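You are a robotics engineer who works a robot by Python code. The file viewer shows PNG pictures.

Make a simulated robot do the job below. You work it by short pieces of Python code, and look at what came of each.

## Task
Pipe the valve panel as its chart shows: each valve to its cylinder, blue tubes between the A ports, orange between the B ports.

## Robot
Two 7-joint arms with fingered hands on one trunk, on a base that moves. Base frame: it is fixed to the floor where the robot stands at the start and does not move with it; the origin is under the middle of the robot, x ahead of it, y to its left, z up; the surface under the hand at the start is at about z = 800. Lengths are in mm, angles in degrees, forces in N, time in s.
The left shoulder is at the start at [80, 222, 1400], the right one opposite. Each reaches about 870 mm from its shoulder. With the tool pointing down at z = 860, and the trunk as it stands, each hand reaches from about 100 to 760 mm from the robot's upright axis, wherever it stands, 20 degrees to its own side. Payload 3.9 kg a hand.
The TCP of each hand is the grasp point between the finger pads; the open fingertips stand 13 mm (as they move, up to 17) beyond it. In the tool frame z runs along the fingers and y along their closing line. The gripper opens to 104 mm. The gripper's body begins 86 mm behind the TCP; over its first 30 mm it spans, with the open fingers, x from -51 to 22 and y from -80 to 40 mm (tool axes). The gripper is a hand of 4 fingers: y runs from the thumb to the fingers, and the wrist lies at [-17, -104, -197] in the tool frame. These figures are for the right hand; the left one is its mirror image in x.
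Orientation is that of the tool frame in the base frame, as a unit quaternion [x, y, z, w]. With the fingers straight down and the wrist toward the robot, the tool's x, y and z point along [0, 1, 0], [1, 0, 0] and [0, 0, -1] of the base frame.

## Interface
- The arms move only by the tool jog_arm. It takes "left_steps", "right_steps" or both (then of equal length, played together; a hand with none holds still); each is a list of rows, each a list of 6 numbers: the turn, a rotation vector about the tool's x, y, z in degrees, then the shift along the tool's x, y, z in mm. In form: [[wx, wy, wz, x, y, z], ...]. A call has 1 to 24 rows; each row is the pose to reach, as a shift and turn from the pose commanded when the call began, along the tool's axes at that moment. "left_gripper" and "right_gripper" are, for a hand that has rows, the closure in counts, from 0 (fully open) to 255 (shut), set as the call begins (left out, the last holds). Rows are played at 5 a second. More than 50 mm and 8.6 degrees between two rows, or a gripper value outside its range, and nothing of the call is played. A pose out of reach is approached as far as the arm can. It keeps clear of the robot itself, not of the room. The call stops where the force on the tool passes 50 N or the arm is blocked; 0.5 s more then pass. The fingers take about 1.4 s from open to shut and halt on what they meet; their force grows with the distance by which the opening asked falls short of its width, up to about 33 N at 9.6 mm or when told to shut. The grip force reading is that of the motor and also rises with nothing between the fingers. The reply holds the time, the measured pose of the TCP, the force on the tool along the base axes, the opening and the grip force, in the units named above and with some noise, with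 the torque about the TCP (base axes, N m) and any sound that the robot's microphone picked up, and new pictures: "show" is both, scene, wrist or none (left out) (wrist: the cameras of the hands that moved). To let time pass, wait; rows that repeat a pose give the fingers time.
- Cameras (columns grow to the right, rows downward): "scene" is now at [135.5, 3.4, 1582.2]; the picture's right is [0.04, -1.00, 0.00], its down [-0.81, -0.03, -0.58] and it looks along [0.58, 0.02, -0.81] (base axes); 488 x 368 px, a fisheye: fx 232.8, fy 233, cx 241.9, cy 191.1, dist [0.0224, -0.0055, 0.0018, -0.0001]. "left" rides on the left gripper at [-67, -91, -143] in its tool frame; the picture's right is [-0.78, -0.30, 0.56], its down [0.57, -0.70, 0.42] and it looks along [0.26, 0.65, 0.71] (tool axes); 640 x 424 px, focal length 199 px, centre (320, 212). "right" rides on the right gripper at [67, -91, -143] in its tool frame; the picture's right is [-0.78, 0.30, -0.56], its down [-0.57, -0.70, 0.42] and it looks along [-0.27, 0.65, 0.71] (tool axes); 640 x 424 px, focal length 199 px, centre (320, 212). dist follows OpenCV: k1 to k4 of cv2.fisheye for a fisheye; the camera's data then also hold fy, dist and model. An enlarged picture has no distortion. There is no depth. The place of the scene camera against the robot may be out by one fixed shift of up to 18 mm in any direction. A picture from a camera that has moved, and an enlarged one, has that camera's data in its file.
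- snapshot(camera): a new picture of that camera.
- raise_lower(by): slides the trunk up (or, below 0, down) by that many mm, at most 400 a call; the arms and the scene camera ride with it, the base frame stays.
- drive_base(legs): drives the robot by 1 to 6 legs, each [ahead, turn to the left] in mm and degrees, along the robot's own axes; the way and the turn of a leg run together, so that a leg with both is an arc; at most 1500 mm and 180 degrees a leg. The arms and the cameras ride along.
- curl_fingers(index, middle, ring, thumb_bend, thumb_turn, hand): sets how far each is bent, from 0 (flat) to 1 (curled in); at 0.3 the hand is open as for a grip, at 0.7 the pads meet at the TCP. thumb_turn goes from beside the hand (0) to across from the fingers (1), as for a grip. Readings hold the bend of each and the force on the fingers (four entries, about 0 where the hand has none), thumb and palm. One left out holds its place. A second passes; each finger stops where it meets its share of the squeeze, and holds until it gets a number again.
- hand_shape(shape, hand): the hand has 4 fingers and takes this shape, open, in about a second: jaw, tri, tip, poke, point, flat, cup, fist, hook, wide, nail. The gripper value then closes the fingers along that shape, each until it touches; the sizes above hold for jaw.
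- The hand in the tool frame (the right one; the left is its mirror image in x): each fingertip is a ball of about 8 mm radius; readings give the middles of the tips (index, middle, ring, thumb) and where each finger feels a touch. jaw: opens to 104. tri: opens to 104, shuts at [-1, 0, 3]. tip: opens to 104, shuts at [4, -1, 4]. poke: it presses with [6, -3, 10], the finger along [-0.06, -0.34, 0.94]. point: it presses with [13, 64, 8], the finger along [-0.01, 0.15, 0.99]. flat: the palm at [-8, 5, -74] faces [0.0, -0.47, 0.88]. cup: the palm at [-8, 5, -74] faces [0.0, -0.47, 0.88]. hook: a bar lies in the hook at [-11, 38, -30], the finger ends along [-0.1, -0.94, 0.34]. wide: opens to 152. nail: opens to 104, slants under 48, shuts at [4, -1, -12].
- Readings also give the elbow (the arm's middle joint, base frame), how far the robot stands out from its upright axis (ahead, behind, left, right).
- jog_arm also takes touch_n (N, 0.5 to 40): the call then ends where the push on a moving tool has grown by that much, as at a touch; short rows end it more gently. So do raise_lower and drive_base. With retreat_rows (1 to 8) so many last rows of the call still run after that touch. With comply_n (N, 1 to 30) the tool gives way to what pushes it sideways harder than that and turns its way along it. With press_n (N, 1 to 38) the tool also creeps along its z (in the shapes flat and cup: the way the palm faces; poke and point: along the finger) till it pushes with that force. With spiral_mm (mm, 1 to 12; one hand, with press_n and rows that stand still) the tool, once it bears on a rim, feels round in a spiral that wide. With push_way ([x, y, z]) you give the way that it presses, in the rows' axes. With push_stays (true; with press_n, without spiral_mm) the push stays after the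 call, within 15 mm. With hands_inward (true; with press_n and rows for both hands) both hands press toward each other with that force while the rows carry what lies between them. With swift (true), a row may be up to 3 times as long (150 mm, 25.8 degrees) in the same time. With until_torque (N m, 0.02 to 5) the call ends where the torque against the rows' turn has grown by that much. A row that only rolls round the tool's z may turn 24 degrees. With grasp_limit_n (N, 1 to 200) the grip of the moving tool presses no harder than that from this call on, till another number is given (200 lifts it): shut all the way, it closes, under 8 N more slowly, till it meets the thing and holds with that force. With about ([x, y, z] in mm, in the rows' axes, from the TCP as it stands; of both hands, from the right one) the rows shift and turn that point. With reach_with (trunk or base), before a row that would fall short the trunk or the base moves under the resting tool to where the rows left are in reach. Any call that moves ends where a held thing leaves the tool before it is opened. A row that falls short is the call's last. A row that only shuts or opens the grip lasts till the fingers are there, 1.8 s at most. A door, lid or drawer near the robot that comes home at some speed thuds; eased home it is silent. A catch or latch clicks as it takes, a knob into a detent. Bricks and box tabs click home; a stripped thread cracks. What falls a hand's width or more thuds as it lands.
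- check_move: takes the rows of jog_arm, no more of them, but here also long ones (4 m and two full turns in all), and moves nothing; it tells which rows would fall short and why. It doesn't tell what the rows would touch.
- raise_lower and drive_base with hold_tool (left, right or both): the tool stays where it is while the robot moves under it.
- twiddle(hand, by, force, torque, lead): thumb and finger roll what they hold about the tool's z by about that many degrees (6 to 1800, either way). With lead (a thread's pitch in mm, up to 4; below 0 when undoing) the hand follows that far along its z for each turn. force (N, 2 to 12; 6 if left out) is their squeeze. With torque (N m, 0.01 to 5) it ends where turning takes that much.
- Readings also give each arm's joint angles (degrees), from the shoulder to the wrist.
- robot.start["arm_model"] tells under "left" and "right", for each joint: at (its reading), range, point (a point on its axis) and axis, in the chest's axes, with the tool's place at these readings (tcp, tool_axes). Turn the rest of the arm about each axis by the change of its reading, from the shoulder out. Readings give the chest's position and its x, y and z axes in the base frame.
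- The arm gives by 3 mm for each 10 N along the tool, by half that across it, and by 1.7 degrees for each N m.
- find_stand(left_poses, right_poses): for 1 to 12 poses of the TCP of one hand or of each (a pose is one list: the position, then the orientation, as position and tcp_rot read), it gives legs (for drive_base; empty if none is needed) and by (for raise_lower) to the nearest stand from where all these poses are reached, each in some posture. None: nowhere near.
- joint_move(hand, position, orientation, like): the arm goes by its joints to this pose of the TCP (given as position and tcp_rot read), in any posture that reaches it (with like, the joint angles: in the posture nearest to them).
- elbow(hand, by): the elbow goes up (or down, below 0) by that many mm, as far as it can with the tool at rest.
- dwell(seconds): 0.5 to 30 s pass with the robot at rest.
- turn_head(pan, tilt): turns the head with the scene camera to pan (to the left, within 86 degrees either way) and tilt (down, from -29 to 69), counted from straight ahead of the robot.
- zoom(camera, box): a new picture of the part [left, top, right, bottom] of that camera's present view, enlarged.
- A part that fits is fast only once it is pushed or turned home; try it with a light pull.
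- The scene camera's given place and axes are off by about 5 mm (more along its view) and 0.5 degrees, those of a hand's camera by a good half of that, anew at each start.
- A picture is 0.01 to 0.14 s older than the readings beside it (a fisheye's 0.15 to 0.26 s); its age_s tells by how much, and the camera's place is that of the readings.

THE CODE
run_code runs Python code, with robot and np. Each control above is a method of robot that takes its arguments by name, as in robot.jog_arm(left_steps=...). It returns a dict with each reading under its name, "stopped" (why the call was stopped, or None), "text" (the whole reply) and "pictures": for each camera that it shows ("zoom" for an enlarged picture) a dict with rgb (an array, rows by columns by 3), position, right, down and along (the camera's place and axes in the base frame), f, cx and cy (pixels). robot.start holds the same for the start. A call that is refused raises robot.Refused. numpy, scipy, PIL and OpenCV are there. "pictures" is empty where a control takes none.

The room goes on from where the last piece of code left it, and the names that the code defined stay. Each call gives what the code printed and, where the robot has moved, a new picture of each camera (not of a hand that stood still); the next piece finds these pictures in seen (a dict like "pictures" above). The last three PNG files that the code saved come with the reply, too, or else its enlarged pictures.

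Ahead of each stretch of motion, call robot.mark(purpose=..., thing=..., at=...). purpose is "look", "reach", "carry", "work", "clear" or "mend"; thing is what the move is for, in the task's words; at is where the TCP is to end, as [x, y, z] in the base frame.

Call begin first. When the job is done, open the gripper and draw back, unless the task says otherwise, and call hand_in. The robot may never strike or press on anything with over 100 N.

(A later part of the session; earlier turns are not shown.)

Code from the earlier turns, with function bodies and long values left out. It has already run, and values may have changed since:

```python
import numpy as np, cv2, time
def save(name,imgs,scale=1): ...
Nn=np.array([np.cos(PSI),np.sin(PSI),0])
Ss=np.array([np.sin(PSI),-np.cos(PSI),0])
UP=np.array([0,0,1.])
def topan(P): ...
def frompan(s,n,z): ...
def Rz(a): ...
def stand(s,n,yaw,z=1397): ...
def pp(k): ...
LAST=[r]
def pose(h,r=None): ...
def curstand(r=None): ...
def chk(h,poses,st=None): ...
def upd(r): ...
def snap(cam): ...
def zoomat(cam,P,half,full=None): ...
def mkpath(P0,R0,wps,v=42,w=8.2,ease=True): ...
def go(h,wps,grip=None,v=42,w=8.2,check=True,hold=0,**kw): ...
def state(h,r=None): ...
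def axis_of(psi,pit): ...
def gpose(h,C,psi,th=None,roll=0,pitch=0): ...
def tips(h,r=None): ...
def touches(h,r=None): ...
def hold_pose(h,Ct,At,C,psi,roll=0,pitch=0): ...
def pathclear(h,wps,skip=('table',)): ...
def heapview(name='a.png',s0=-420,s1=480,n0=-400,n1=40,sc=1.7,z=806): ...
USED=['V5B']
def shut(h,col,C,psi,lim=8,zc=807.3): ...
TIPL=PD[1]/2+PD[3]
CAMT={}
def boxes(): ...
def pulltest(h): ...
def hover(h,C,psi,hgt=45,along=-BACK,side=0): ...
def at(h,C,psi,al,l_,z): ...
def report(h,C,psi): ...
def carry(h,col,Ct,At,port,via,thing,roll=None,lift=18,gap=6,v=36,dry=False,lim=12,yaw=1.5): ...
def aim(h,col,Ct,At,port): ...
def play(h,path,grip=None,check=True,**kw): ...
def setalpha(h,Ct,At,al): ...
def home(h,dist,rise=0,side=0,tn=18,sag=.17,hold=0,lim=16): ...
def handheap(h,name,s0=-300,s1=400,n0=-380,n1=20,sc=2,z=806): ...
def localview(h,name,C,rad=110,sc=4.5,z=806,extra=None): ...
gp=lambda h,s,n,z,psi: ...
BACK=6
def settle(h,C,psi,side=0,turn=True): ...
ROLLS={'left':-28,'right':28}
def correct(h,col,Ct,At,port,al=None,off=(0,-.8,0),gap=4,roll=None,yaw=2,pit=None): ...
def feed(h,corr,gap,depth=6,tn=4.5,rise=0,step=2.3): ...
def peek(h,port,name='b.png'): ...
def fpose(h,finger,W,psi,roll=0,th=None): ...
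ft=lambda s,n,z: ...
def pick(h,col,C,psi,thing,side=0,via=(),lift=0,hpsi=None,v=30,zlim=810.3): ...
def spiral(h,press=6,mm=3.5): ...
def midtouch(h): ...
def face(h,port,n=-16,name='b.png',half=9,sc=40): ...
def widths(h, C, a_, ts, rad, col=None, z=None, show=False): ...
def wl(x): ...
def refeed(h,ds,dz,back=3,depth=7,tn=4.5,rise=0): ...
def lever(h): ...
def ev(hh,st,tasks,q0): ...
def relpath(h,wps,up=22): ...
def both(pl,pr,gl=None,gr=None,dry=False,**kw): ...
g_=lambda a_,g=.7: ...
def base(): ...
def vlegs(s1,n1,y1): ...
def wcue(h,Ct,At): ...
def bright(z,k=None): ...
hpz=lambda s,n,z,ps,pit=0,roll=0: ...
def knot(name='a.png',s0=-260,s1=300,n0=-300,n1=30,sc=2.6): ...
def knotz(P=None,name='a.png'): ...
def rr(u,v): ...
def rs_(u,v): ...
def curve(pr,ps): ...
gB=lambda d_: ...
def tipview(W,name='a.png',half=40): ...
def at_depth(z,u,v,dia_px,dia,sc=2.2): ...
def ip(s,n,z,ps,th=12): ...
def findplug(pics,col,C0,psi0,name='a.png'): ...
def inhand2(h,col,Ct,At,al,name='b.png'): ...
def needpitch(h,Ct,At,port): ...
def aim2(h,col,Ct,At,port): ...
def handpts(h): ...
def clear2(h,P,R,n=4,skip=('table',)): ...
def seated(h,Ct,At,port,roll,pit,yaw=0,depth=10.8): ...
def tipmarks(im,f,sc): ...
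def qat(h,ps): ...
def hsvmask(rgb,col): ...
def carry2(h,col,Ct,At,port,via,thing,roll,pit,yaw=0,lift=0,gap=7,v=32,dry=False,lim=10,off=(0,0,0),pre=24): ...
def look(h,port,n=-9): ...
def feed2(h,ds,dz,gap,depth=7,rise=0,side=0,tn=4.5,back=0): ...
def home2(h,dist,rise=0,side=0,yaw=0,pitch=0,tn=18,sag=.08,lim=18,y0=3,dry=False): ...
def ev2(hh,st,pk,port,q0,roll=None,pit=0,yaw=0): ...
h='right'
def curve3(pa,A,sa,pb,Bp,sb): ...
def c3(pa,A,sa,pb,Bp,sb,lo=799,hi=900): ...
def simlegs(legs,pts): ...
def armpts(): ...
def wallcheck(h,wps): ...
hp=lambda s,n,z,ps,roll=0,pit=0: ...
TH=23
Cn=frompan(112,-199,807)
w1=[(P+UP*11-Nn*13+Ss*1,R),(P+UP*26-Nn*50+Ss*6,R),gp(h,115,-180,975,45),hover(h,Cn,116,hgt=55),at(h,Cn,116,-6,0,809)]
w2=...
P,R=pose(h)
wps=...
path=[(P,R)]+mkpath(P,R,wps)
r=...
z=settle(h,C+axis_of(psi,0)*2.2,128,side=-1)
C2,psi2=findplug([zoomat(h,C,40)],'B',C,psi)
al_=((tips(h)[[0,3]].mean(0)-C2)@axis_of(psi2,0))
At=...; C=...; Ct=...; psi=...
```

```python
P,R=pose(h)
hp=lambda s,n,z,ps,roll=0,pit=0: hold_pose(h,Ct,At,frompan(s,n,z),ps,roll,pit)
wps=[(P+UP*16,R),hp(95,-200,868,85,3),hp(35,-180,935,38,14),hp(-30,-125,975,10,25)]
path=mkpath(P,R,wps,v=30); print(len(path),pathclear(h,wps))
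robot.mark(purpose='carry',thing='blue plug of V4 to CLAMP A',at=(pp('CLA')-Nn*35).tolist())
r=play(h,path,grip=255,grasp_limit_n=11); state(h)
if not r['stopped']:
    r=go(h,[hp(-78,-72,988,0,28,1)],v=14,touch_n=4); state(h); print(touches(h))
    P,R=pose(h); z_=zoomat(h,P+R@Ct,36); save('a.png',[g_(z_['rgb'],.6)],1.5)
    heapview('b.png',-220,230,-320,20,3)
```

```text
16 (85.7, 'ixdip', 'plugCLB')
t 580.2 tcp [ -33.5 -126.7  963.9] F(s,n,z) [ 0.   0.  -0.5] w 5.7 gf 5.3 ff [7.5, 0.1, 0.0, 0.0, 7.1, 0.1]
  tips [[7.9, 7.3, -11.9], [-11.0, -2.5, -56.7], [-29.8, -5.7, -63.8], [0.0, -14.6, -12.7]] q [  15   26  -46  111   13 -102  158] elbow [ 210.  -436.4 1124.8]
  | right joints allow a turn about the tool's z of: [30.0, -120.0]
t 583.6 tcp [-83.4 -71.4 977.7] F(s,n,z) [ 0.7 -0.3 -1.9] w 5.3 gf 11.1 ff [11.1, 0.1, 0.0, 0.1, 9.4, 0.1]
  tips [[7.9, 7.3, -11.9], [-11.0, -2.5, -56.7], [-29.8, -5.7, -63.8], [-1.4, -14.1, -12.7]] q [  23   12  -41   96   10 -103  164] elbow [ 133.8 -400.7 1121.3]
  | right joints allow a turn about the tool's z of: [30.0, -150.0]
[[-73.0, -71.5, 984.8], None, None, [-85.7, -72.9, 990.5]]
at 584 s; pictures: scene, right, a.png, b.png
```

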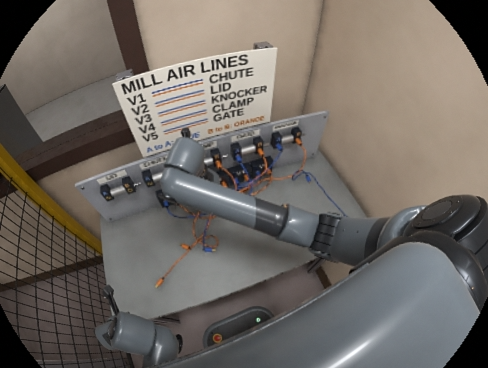

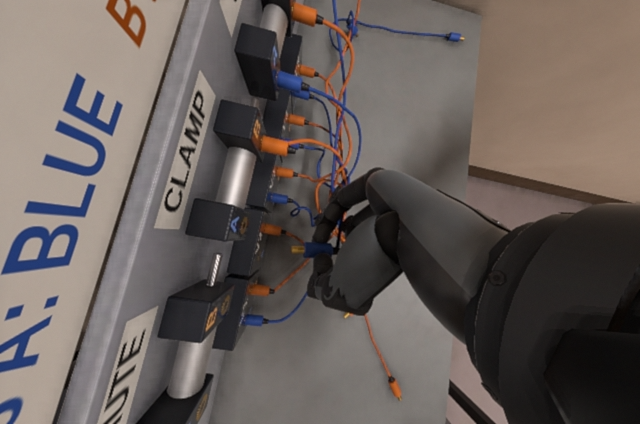

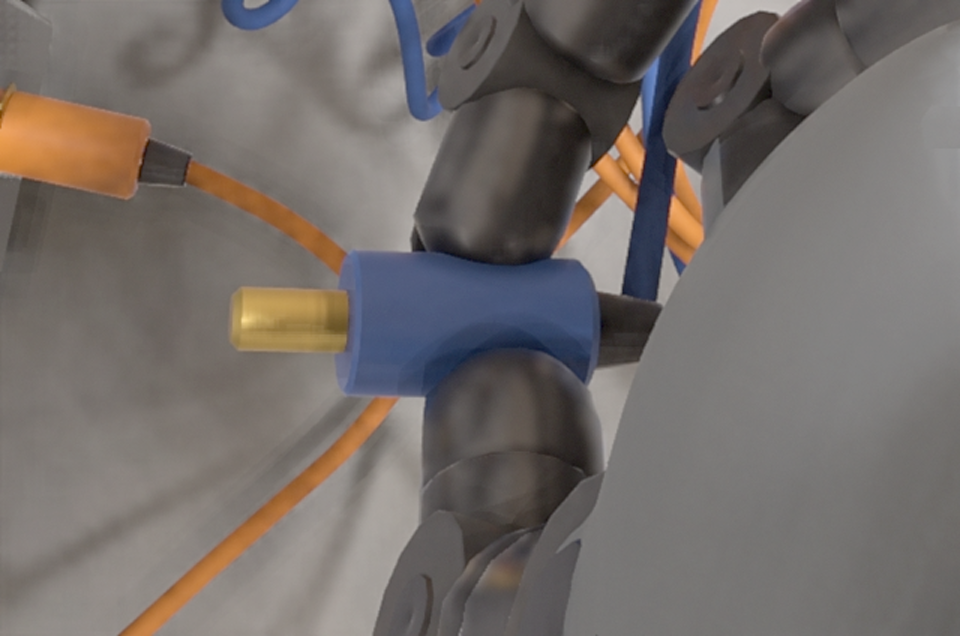

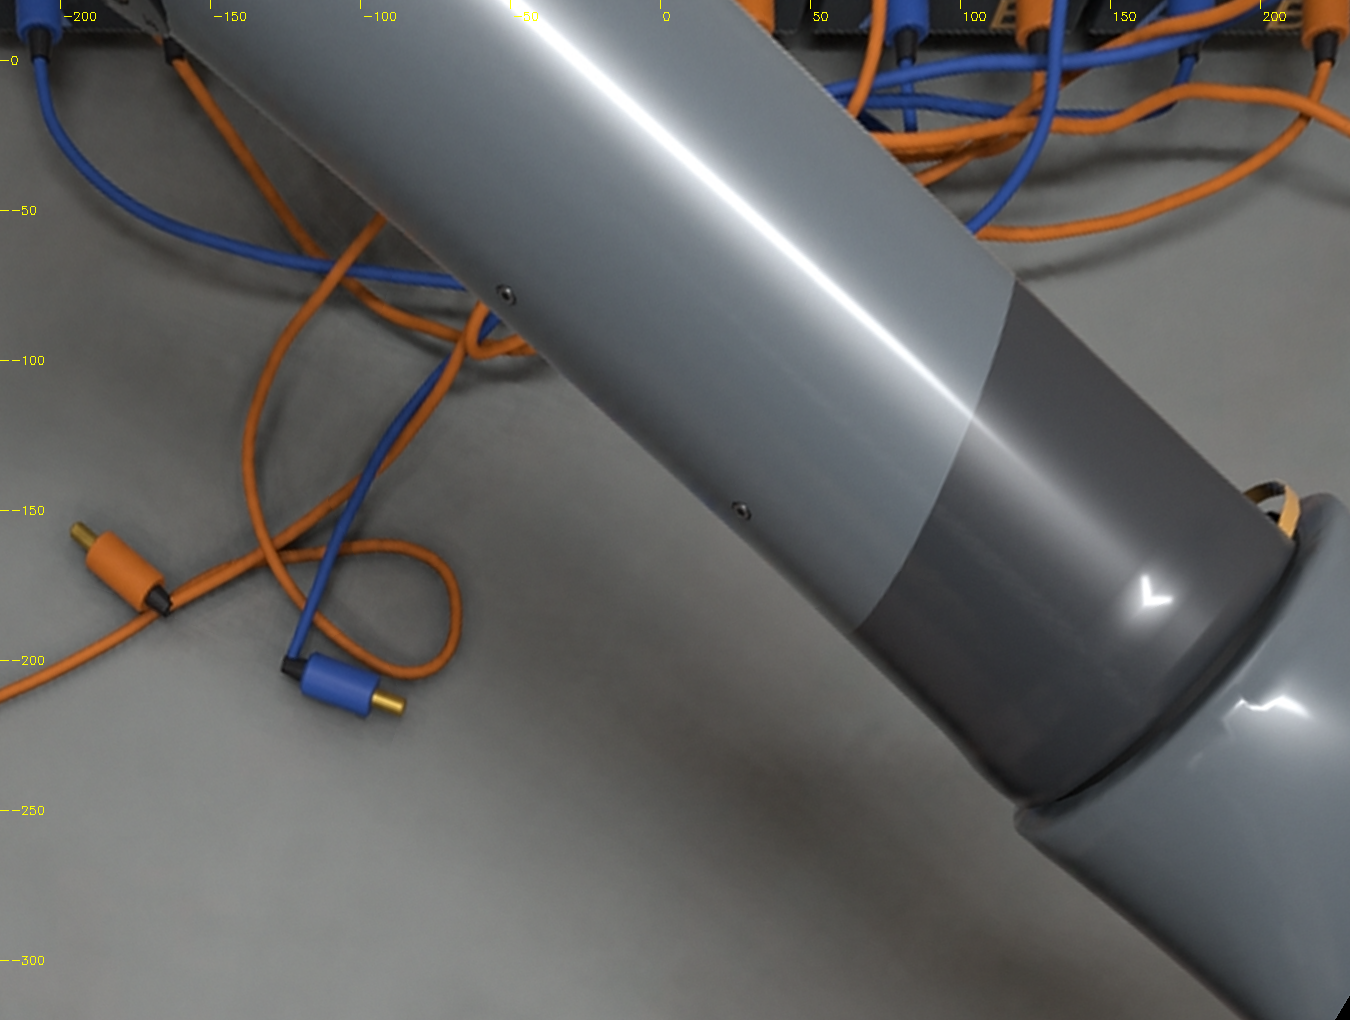

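```python
P,R=pose(h); At=R.T@axis_of(7,3)
Ct,At=inhand2(h,'B',Ct,At,7.5,name='b.png'); print(Ct,At)
for pit,yaw in((0,-2),(3,-8)):
    ps=seated(h,Ct,At,'CLA',28,pit,yaw); print(pit,yaw,clear2(h,*ps,n=3),chk(h,[ps])[:90],'cam',topan(ps[0]+ps[1]@CAMT[h]['position']))
r=carry2(h,'B',Ct,At,'CLA',[],'blue plug of V4 to CLAMP A',roll=28,pit=1,yaw=-1.5,lim=11,off=(.5,-1,1.2),v=12,gap=7,pre=18)
if r is not None: look(h,'CLA')
```

```text
C [-78.4 -69.1 987.7] psi 6.9 pit 5.4 cost 20.9 tip [-81.1 -46.7 989.8] pinch at -2.9
[ 6.4 -1.7 -9.3] [ 0.9 -0.4  0.4]
0 -2 [(-2.0, 'cam', 'chart'), (4.7, 'thip', 'CLA'), (6.4, 'thmid', 'CLA')] ok cam [ -58.2   19.3 1144.9]
3 -8 [(2.9, 'thip', 'CLA'), (6.4, 'thmid', 'CLA'), (8.7, 'cam', 'chart')] ok cam [ -55.5    9.  1146.7]
rows 5 clear (19.6, 'thip', 'CLA') ok
t 585.0 tcp [-76.6 -35.2 967.1] F(s,n,z) [ 0.4 -1.2  0.2] w 5.3 gf 10.5 ff [11.1, 0.0, 0.0, 0.0, 9.6, 0.1]
  tips [[7.9, 7.3, -11.9], [-11.0, -2.5, -56.7], [-29.8, -5.7, -63.8], [-1.4, -14.1, -12.7]] q [  30    8  -36   82   14 -104  167] elbow [ 107.2 -369.7 1137.6]
  | right joints allow a turn about the tool's z of: [30.0, -150.0]
port [-69.9  -0.2 975.3] cam [ -58.4   -1.  1147.6] view dir (s,z) [0.07, 1.0] midtouch [-73.2 -35.6 977. ] level alpha at n=-7: 2.0, n=-18: 5.7
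at 585 s; pictures: scene, right, b.png, a.png
```

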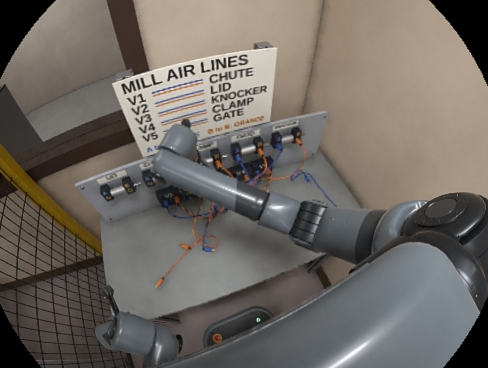

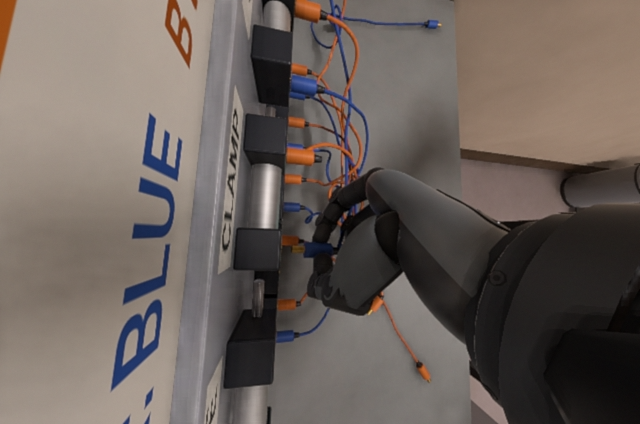

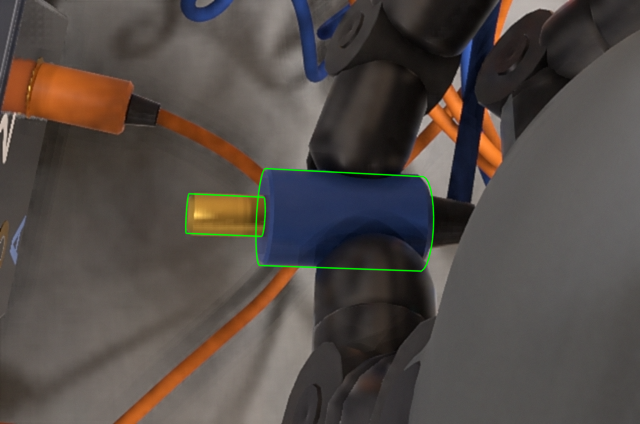

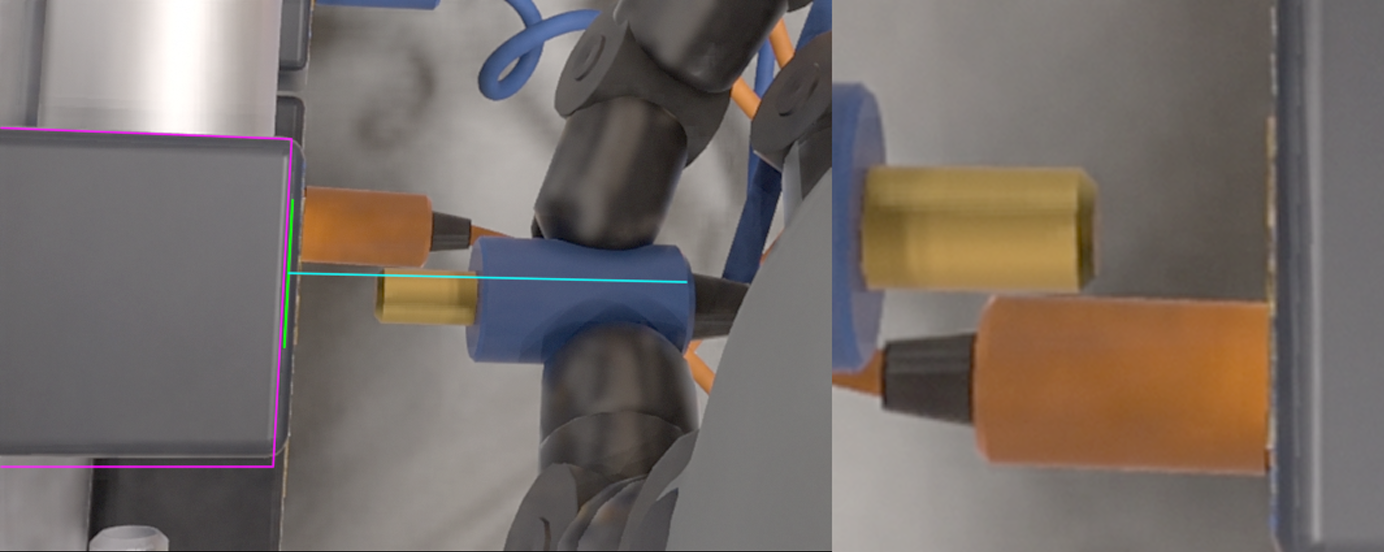

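```python
robot.mark(purpose='work',thing='push blue plug into CLAMP A',at=(pose(h)[0]+Nn*19).tolist())
d=feed2(h,2.4,-1.1,8.3,depth=7,rise=.4,side=.3); print(d); look(h,'CLA')
```

```text
t 587.1 tcp [-73.8 -21.8 966.2] F(s,n,z) [ 0.8 -3.6 -2.4] w 5.4 gf 11.5 ff [11.7, 0.1, 0.0, 0.0, 9.2, 0.0]
  tips [[7.9, 7.3, -11.9], [-11.0, -2.5, -56.7], [-29.8, -5.7, -63.8], [-1.6, -12.9, -14.7]] q [  32    8  -36   79   14 -102  166] elbow [ 101.7 -361.5 1146.5]
  | right joints allow a turn about the tool's z of: [30.0, -150.0]
moved [ 2.7 13.4 -0.9] [[-64.7, -22.0, 974.0], None, None, [-75.1, -22.2, 978.8]]
5.1348653899667625
port [-69.9  -0.2 975.3] cam [ -54.9   10.7 1145.5] view dir (s,z) [0.09, 1.0] midtouch [-69.9 -22.1 976.4] level alpha at n=-7: 5.9, n=-18: 9.6
at 587 s; pictures: scene, right, a.png
```

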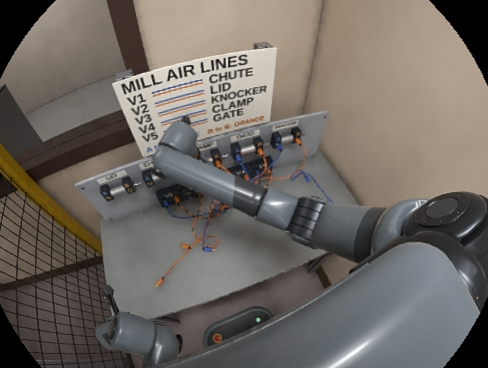

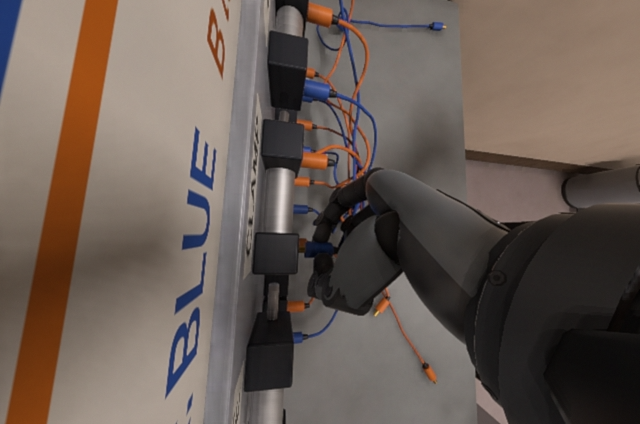

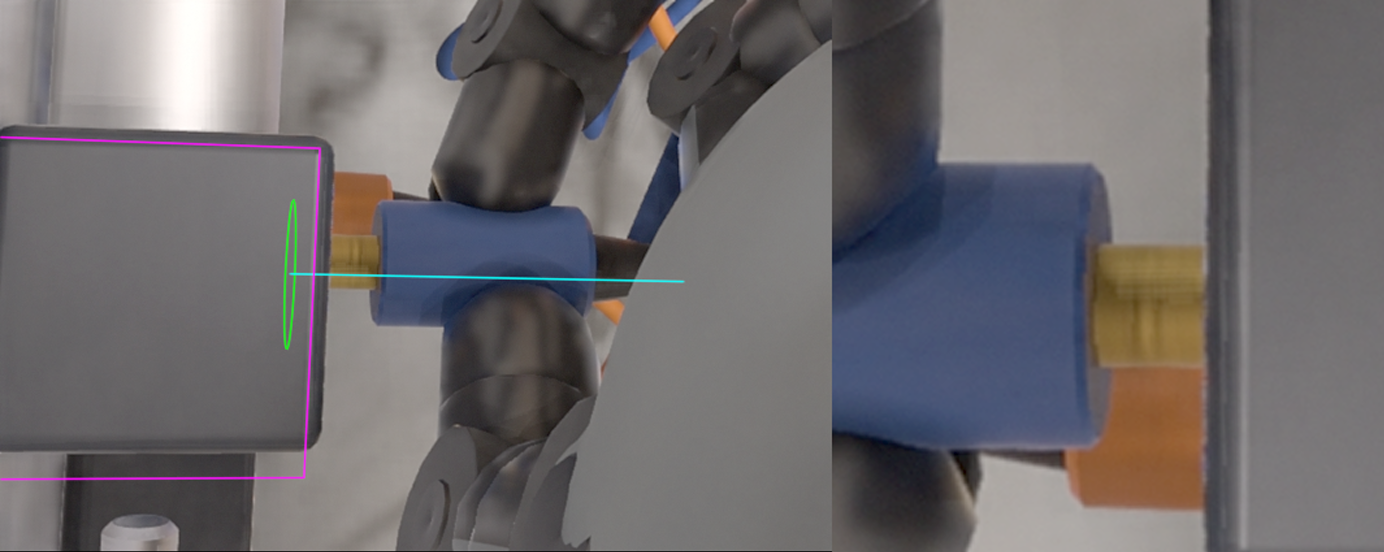

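```python
ok=home2(h,15.5,rise=-.9,side=0,yaw=-6,pitch=4,tn=14,y0=0)
if ok: print('holds',pulltest(h))
look(h,'CLA')
```

```text
ok end clear [(3.2, 'thip', 'CLA'), (8.3, 'thmid', 'CLA'), (11.1, 'thip', 'CHArod')]
t 589.2 tcp [-75.1  -9.4 966.8] F(s,n,z) [  0.5 -14.7  -4.1] w 4.5 gf 17.7 ff [19.3, 0.1, 0.1, 0.0, 16.4, 0.0]
  tips [[7.4, 9.9, -10.4], [-11.0, -2.5, -56.7], [-29.8, -5.7, -63.8], [-4.9, -12.6, -14.2]] q [  32    7  -35   77   11 -100  172] elbow [  95.  -362.  1146.4]
  | right joints allow a turn about the tool's z of: [20.0, -170.0]
  | heard: snap
moved [-1.2 12.3  0.6] turn [ 3.8  0.2 -6.1] [[-66.3, -12.0, 972.5], None, None, [-76.8, -12.4, 978.2]]
F [  0.5 -14.7  -4.1] T [0.07, 0.01, -0.04] acts at (ds,dz) from tcp 3.0 5.0
pull: F [ 0.4  4.3 -1. ] moved [ 0.5 -2.  -0.8] []
holds True
port [-69.9  -0.2 975.3] cam [ -50.1    7.1 1148.1] view dir (s,z) [0.11, 0.99] midtouch [-71.5 -13.1 974.5] level alpha at n=-7: 4.7, n=-18: 8.3
at 590 s; pictures: scene, right, a.png
```

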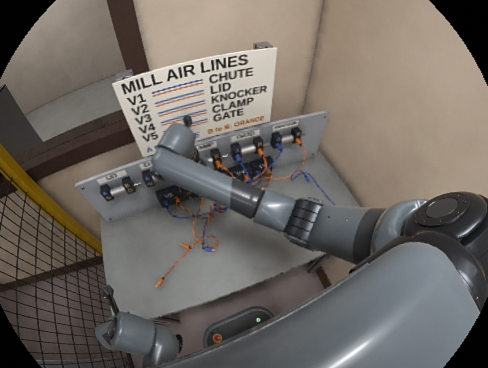

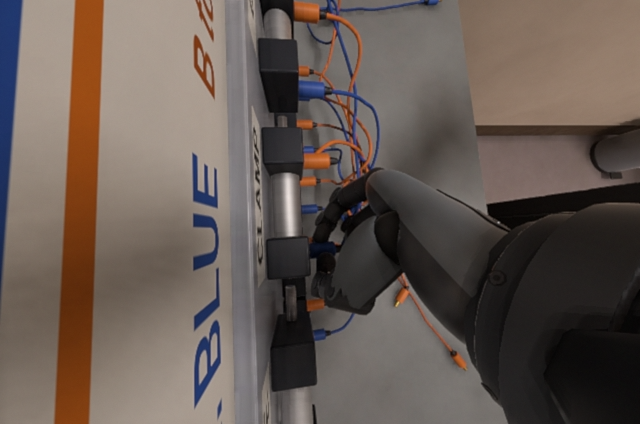

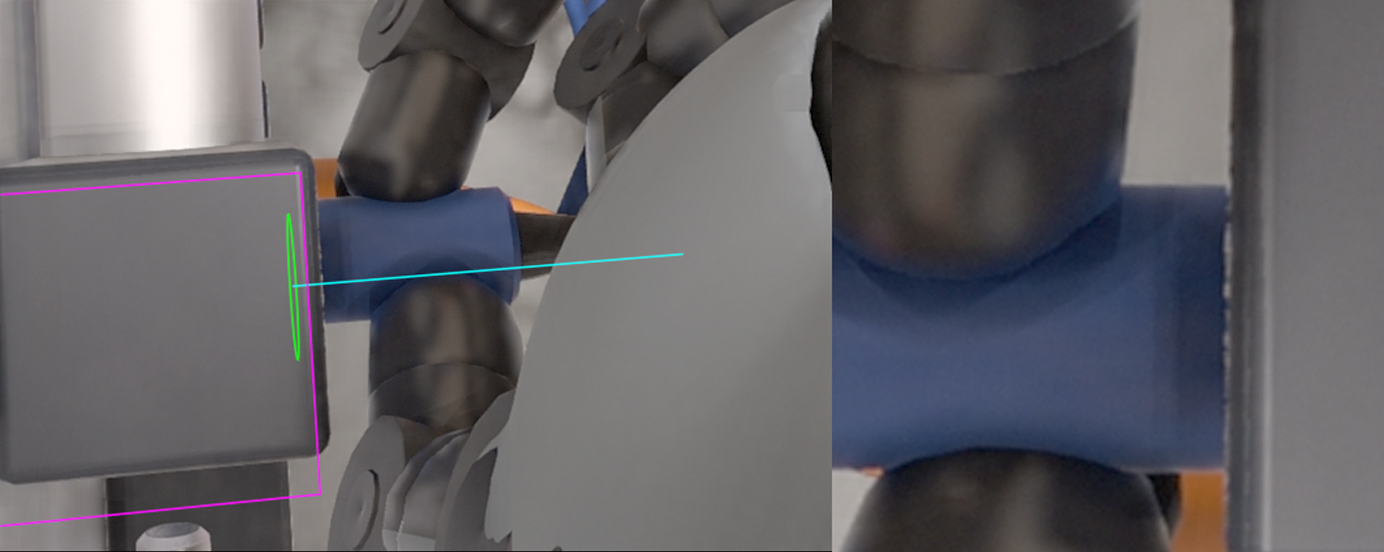

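```python
USED.append('CLA')
def mirror(P,R):
    c,Rc=curstand(); c=np.r_[LAST[0]['robot x, y, heading'][:2],0]; Rb=Rz(LAST[0]['robot x, y, heading'][2]); M=Rb@np.diag([1,-1,1.])@Rb.T
    return c+M@(P-c),M@R@np.diag([-1,1,1.])
PK=mirror(*pose('left')); print(topan(PK[0]))
P,R=pose(h)
wps=[(P+UP*11-Nn*13+Ss*1,R),(P+UP*26-Nn*50+Ss*6,Rz(6)@R),gpose(h,frompan(30,-215,990),0,roll=10),PK]
path=[(P,R)]+mkpath(P,R,wps); wallcheck(h,wps); print(len(path),[clear2(h,*p,n=1)[0] for p in path[:5]])
robot.mark(purpose='clear',thing='plug in CLAMP A',at=PK[0].tolist())
r=play(h,path,grip=200); state(h)
legs=vlegs(20,-635,-35); print(legs); simlegs(legs,armpts())
heapview('a.png',-340,490,-380,30,1.8)
```

```text
[ 156.  -337.1  942. ]
err 44.8 elbow max s 319.0 end [ 319. -626. 1192.] wrist [  53. -416. 1124.] q [ -25.   50.  -51.  133.  -21. -104.  169.] ok
12 [(2.5, 'thip', 'CLA'), (17.0, 'thip', 'CLA'), (48.8, 'ixdip', 'CLA'), (73.4, 'thip', 'CLA'), (104.2, 'thip', 'CLA')]
t 594.1 tcp [ 157.6 -339.3  940.9] F(s,n,z) [-0.3  0.4 -0.6] w 23.6 gf 0.1 ff [0.0, 0.1, 0.1, 0.0, 0.0, 0.1]
  tips [[9.3, 17.4, -11.5], [-11.2, -3.0, -46.7], [-28.9, -7.5, -54.5], [0.7, -19.7, -13.1]] q [-42  22 -34 129 -42 -90 142] elbow [ 193.  -729.7 1161.7]
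  | right joints allow a turn about the tool's z of: [50.0, -180.0]
via [ -95.4 -799.7]
[[-173.4220050313986, 0], [0, -38.98711562169775], [201.10783108837833, 0]]
  leg end -95 -800 4.0 [[170, -512], [67, -591], [205, -903], [-396, -551], [-284, -615], [-384, -942]]
  leg end -95 -800 -35.0 [[291, -743], [162, -740], [73, -1069], [-173, -417], [-126, -538], [-409, -728]]
  leg end 20 -635 -35.0 [[407, -578], [277, -575], [189, -904], [-57, -252], [-10, -373], [-294, -564]]
  max s [ 407.  277.  205.  -57.  -10. -294.] min s [ 158.   55.   73. -408. -295. -417.] max n [-348. -427. -738. -252. -373. -564.]
at 594 s; pictures: scene, right, a.png
```

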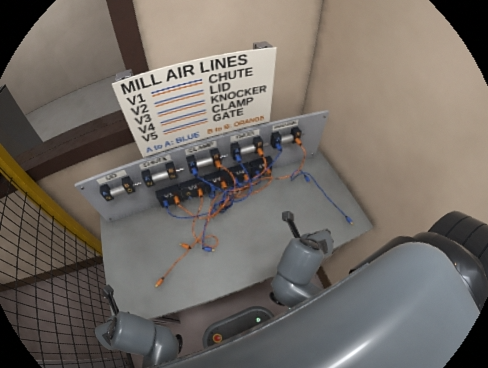

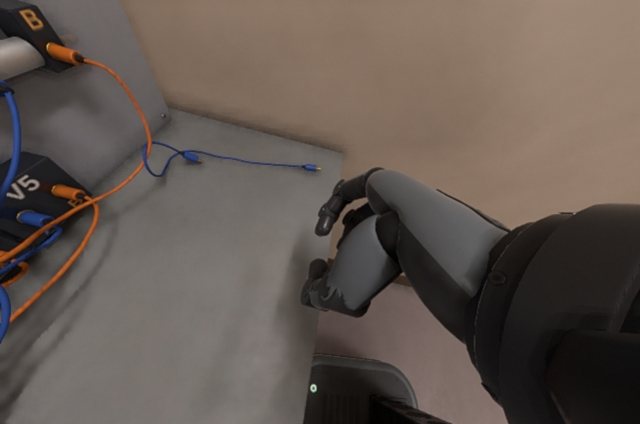

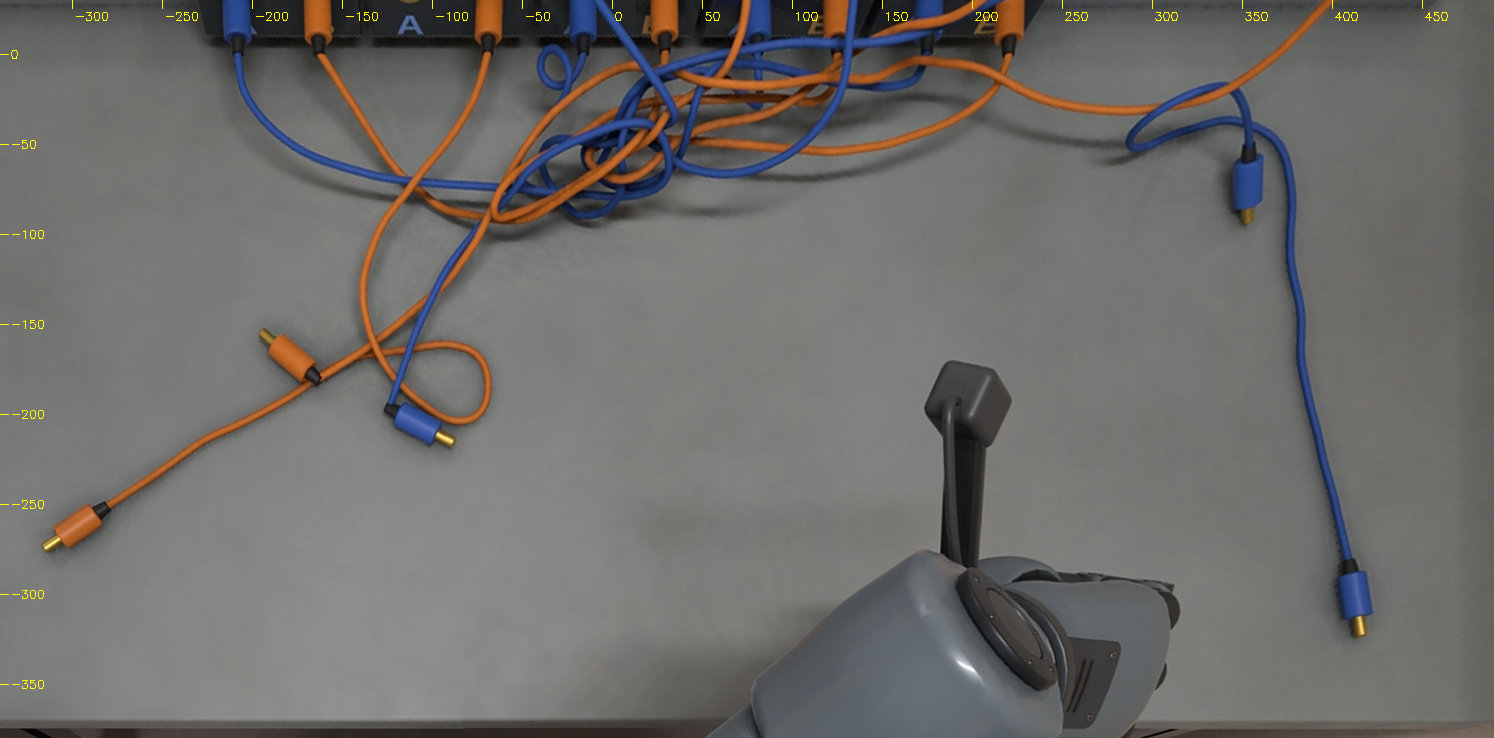

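```python
robot.mark(purpose='reach',thing='plug of the free blue tube',at=frompan(412,-300,807).tolist())
r=upd(robot.drive_base(legs=legs)); print(base())
r=upd(robot.turn_head(pan=22,tilt=56)); h='left'; state(h)
heapview('a.png',-340,490,-380,30,1.8)
fs=snap('scene'); zs=zoomat('scene',frompan(330,-75,820),20,fs); fl=snap('left'); zl=zoomat('left',frompan(330,-75,820),36,fl); zr=zoomat('right',frompan(330,-75,820),30)
save('b.png',[g_(zs['rgb'],.7),g_(zl['rgb'],.6)],1.4); save('c.png',[g_(zr['rgb'],.7)],1.6)
```

```text
(np.float64(17.344012265599673), np.float64(-638.7296457848565), np.float64(-35.212884378302256))
t 600.3 tcp [ -57.7 -256.5  941.9] F(s,n,z) [-0.2  0.5  0.2] w 24.7 gf 0.0 ff [0.1, 0.1, 0.1, 0.0, 0.0, 0.0]
  tips [[-8.5, 18.7, -12.7], [10.8, -2.7, -45.2], [30.1, -7.1, -53.1], [-0.2, -20.9, -12.6]] q [-43  21 -35 129 -43 -90 143] elbow [-291.1 -572.  1165.2]
at 600 s; pictures: scene, right, left, a.png, b.png, c.png
```

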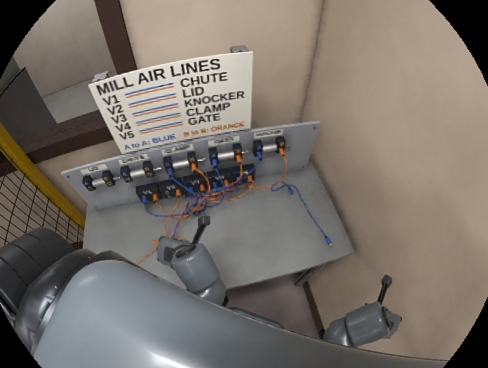

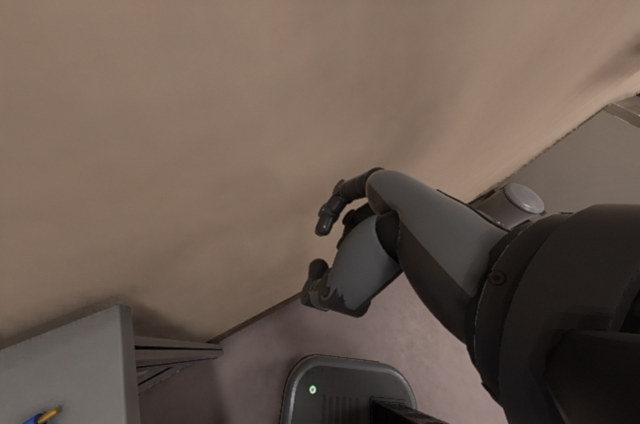

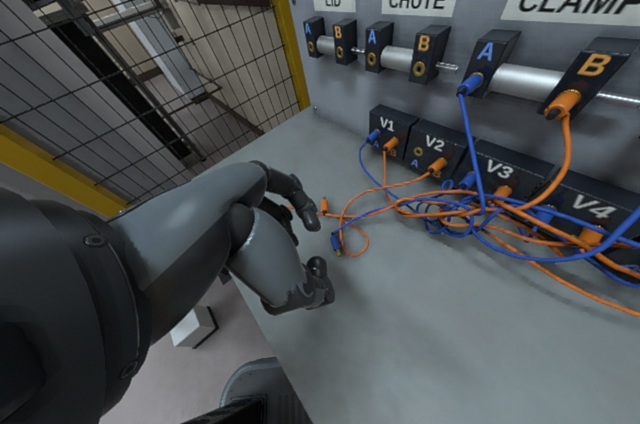

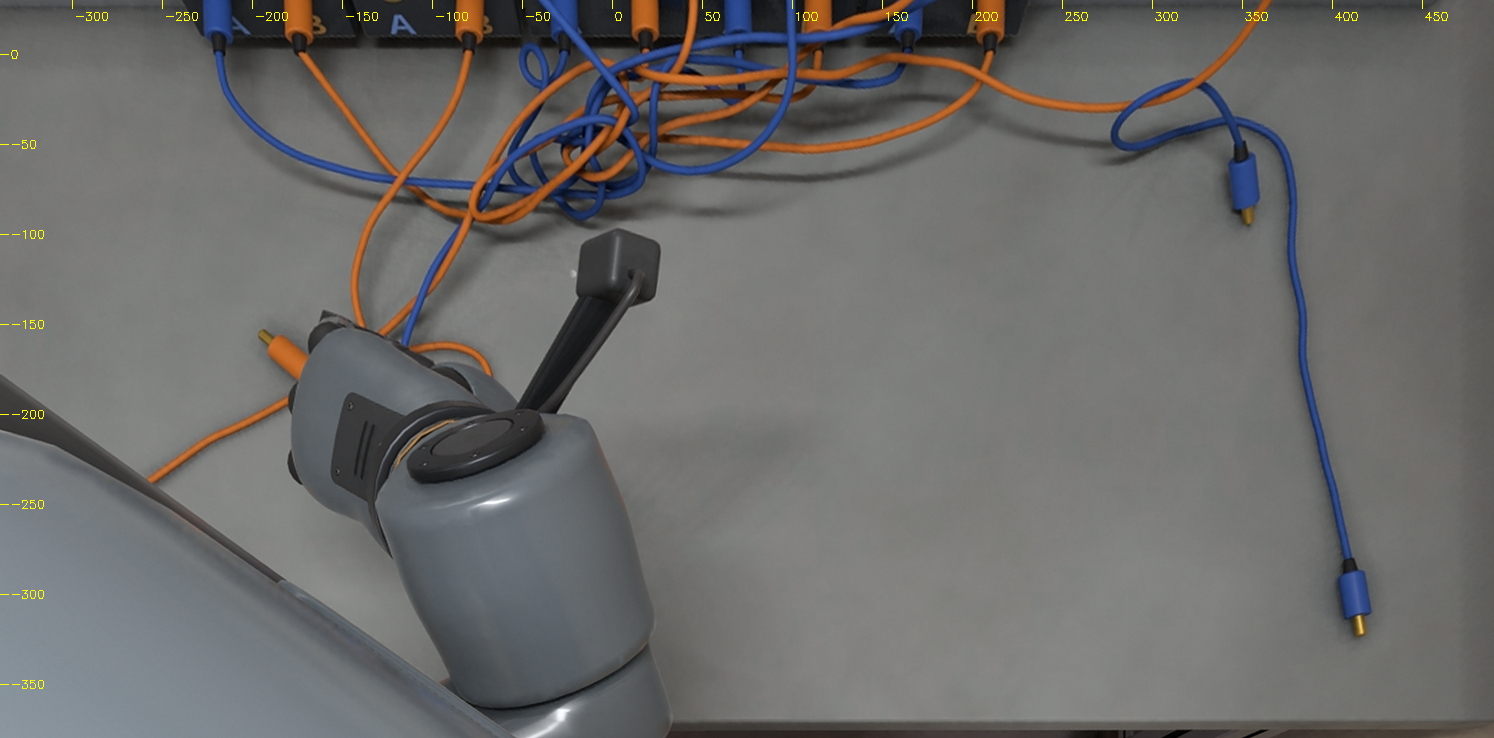

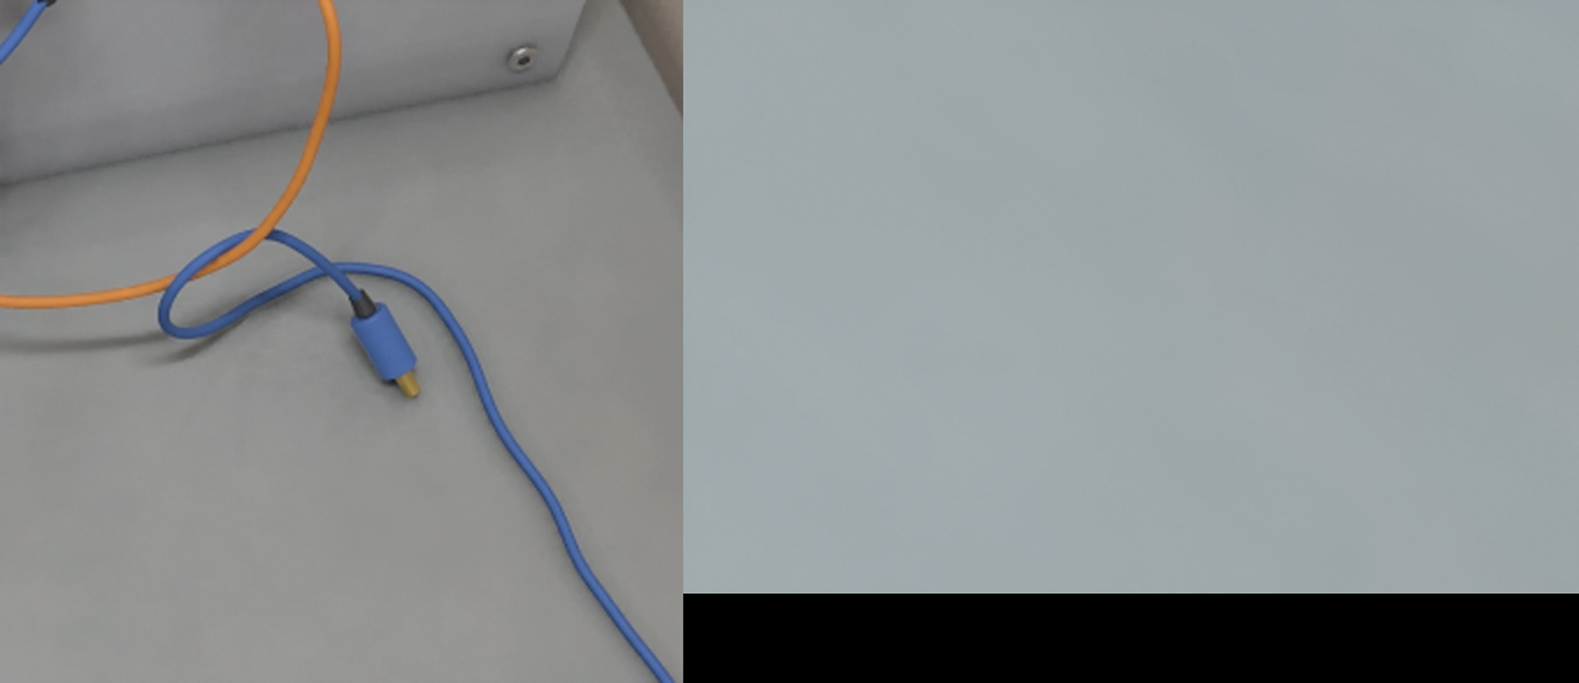

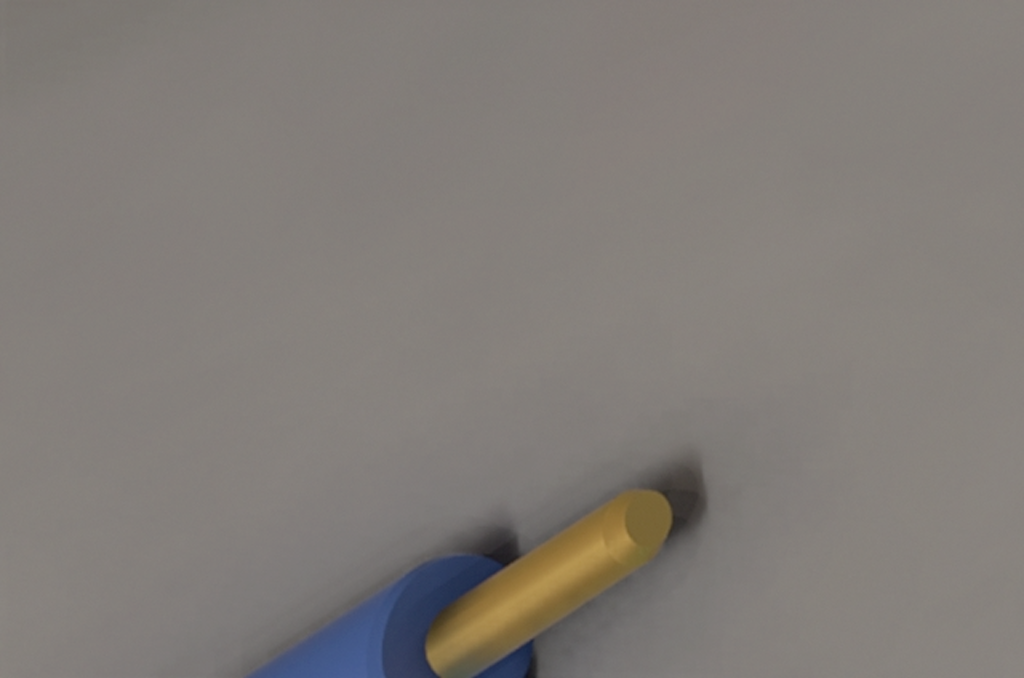

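```python
print(base()); state('left'); state('right')
heapview('a.png')
fs=snap('scene'); save('b.png',[fs],3)
fl=snap('left'); save('c.png',[fl],2)
print(BACK,TIPL,TH,USED,ROLLS)
```

```text
(np.float64(17.38084562826947), np.float64(-638.636676416813), np.float64(-35.212884378302256))
t 600.3 tcp [ -57.7 -256.5  941.9] F(s,n,z) [-0.2  0.5  0.2] w 24.7 gf 0.0 ff [0.1, 0.1, 0.1, 0.0, 0.0, 0.0]
  tips [[-8.5, 18.7, -12.7], [10.8, -2.7, -45.2], [30.1, -7.1, -53.1], [-0.2, -20.9, -12.6]] q [-43  21 -35 129 -43 -90 143] elbow [-291.1 -572.  1165.2]
t 600.3 tcp [ 407.5 -581.5  940.2] F(s,n,z) [-0.8  0.5  0.4] w 23.6 gf 0.1 ff [0.1, 0.1, 0.0, 0.0, 0.0, 0.1]
  tips [[9.3, 17.4, -11.5], [-11.2, -3.0, -46.7], [-28.9, -7.5, -54.5], [0.7, -19.7, -13.1]] q [-42  22 -34 129 -43 -90 142] elbow [ 190.6 -908.4 1162.9]
6 22.700000000000003 23 ['V5B', 'V4B', 'V5A', 'V4A', 'GAB', 'V3B', 'V1B', 'KNA', 'V3A', 'V1A', 'V2B', 'CLB', 'KNB', 'GAA', 'CLA'] {'left': -28, 'right': 28}
at 600 s; pictures: a.png, b.png, c.png
```

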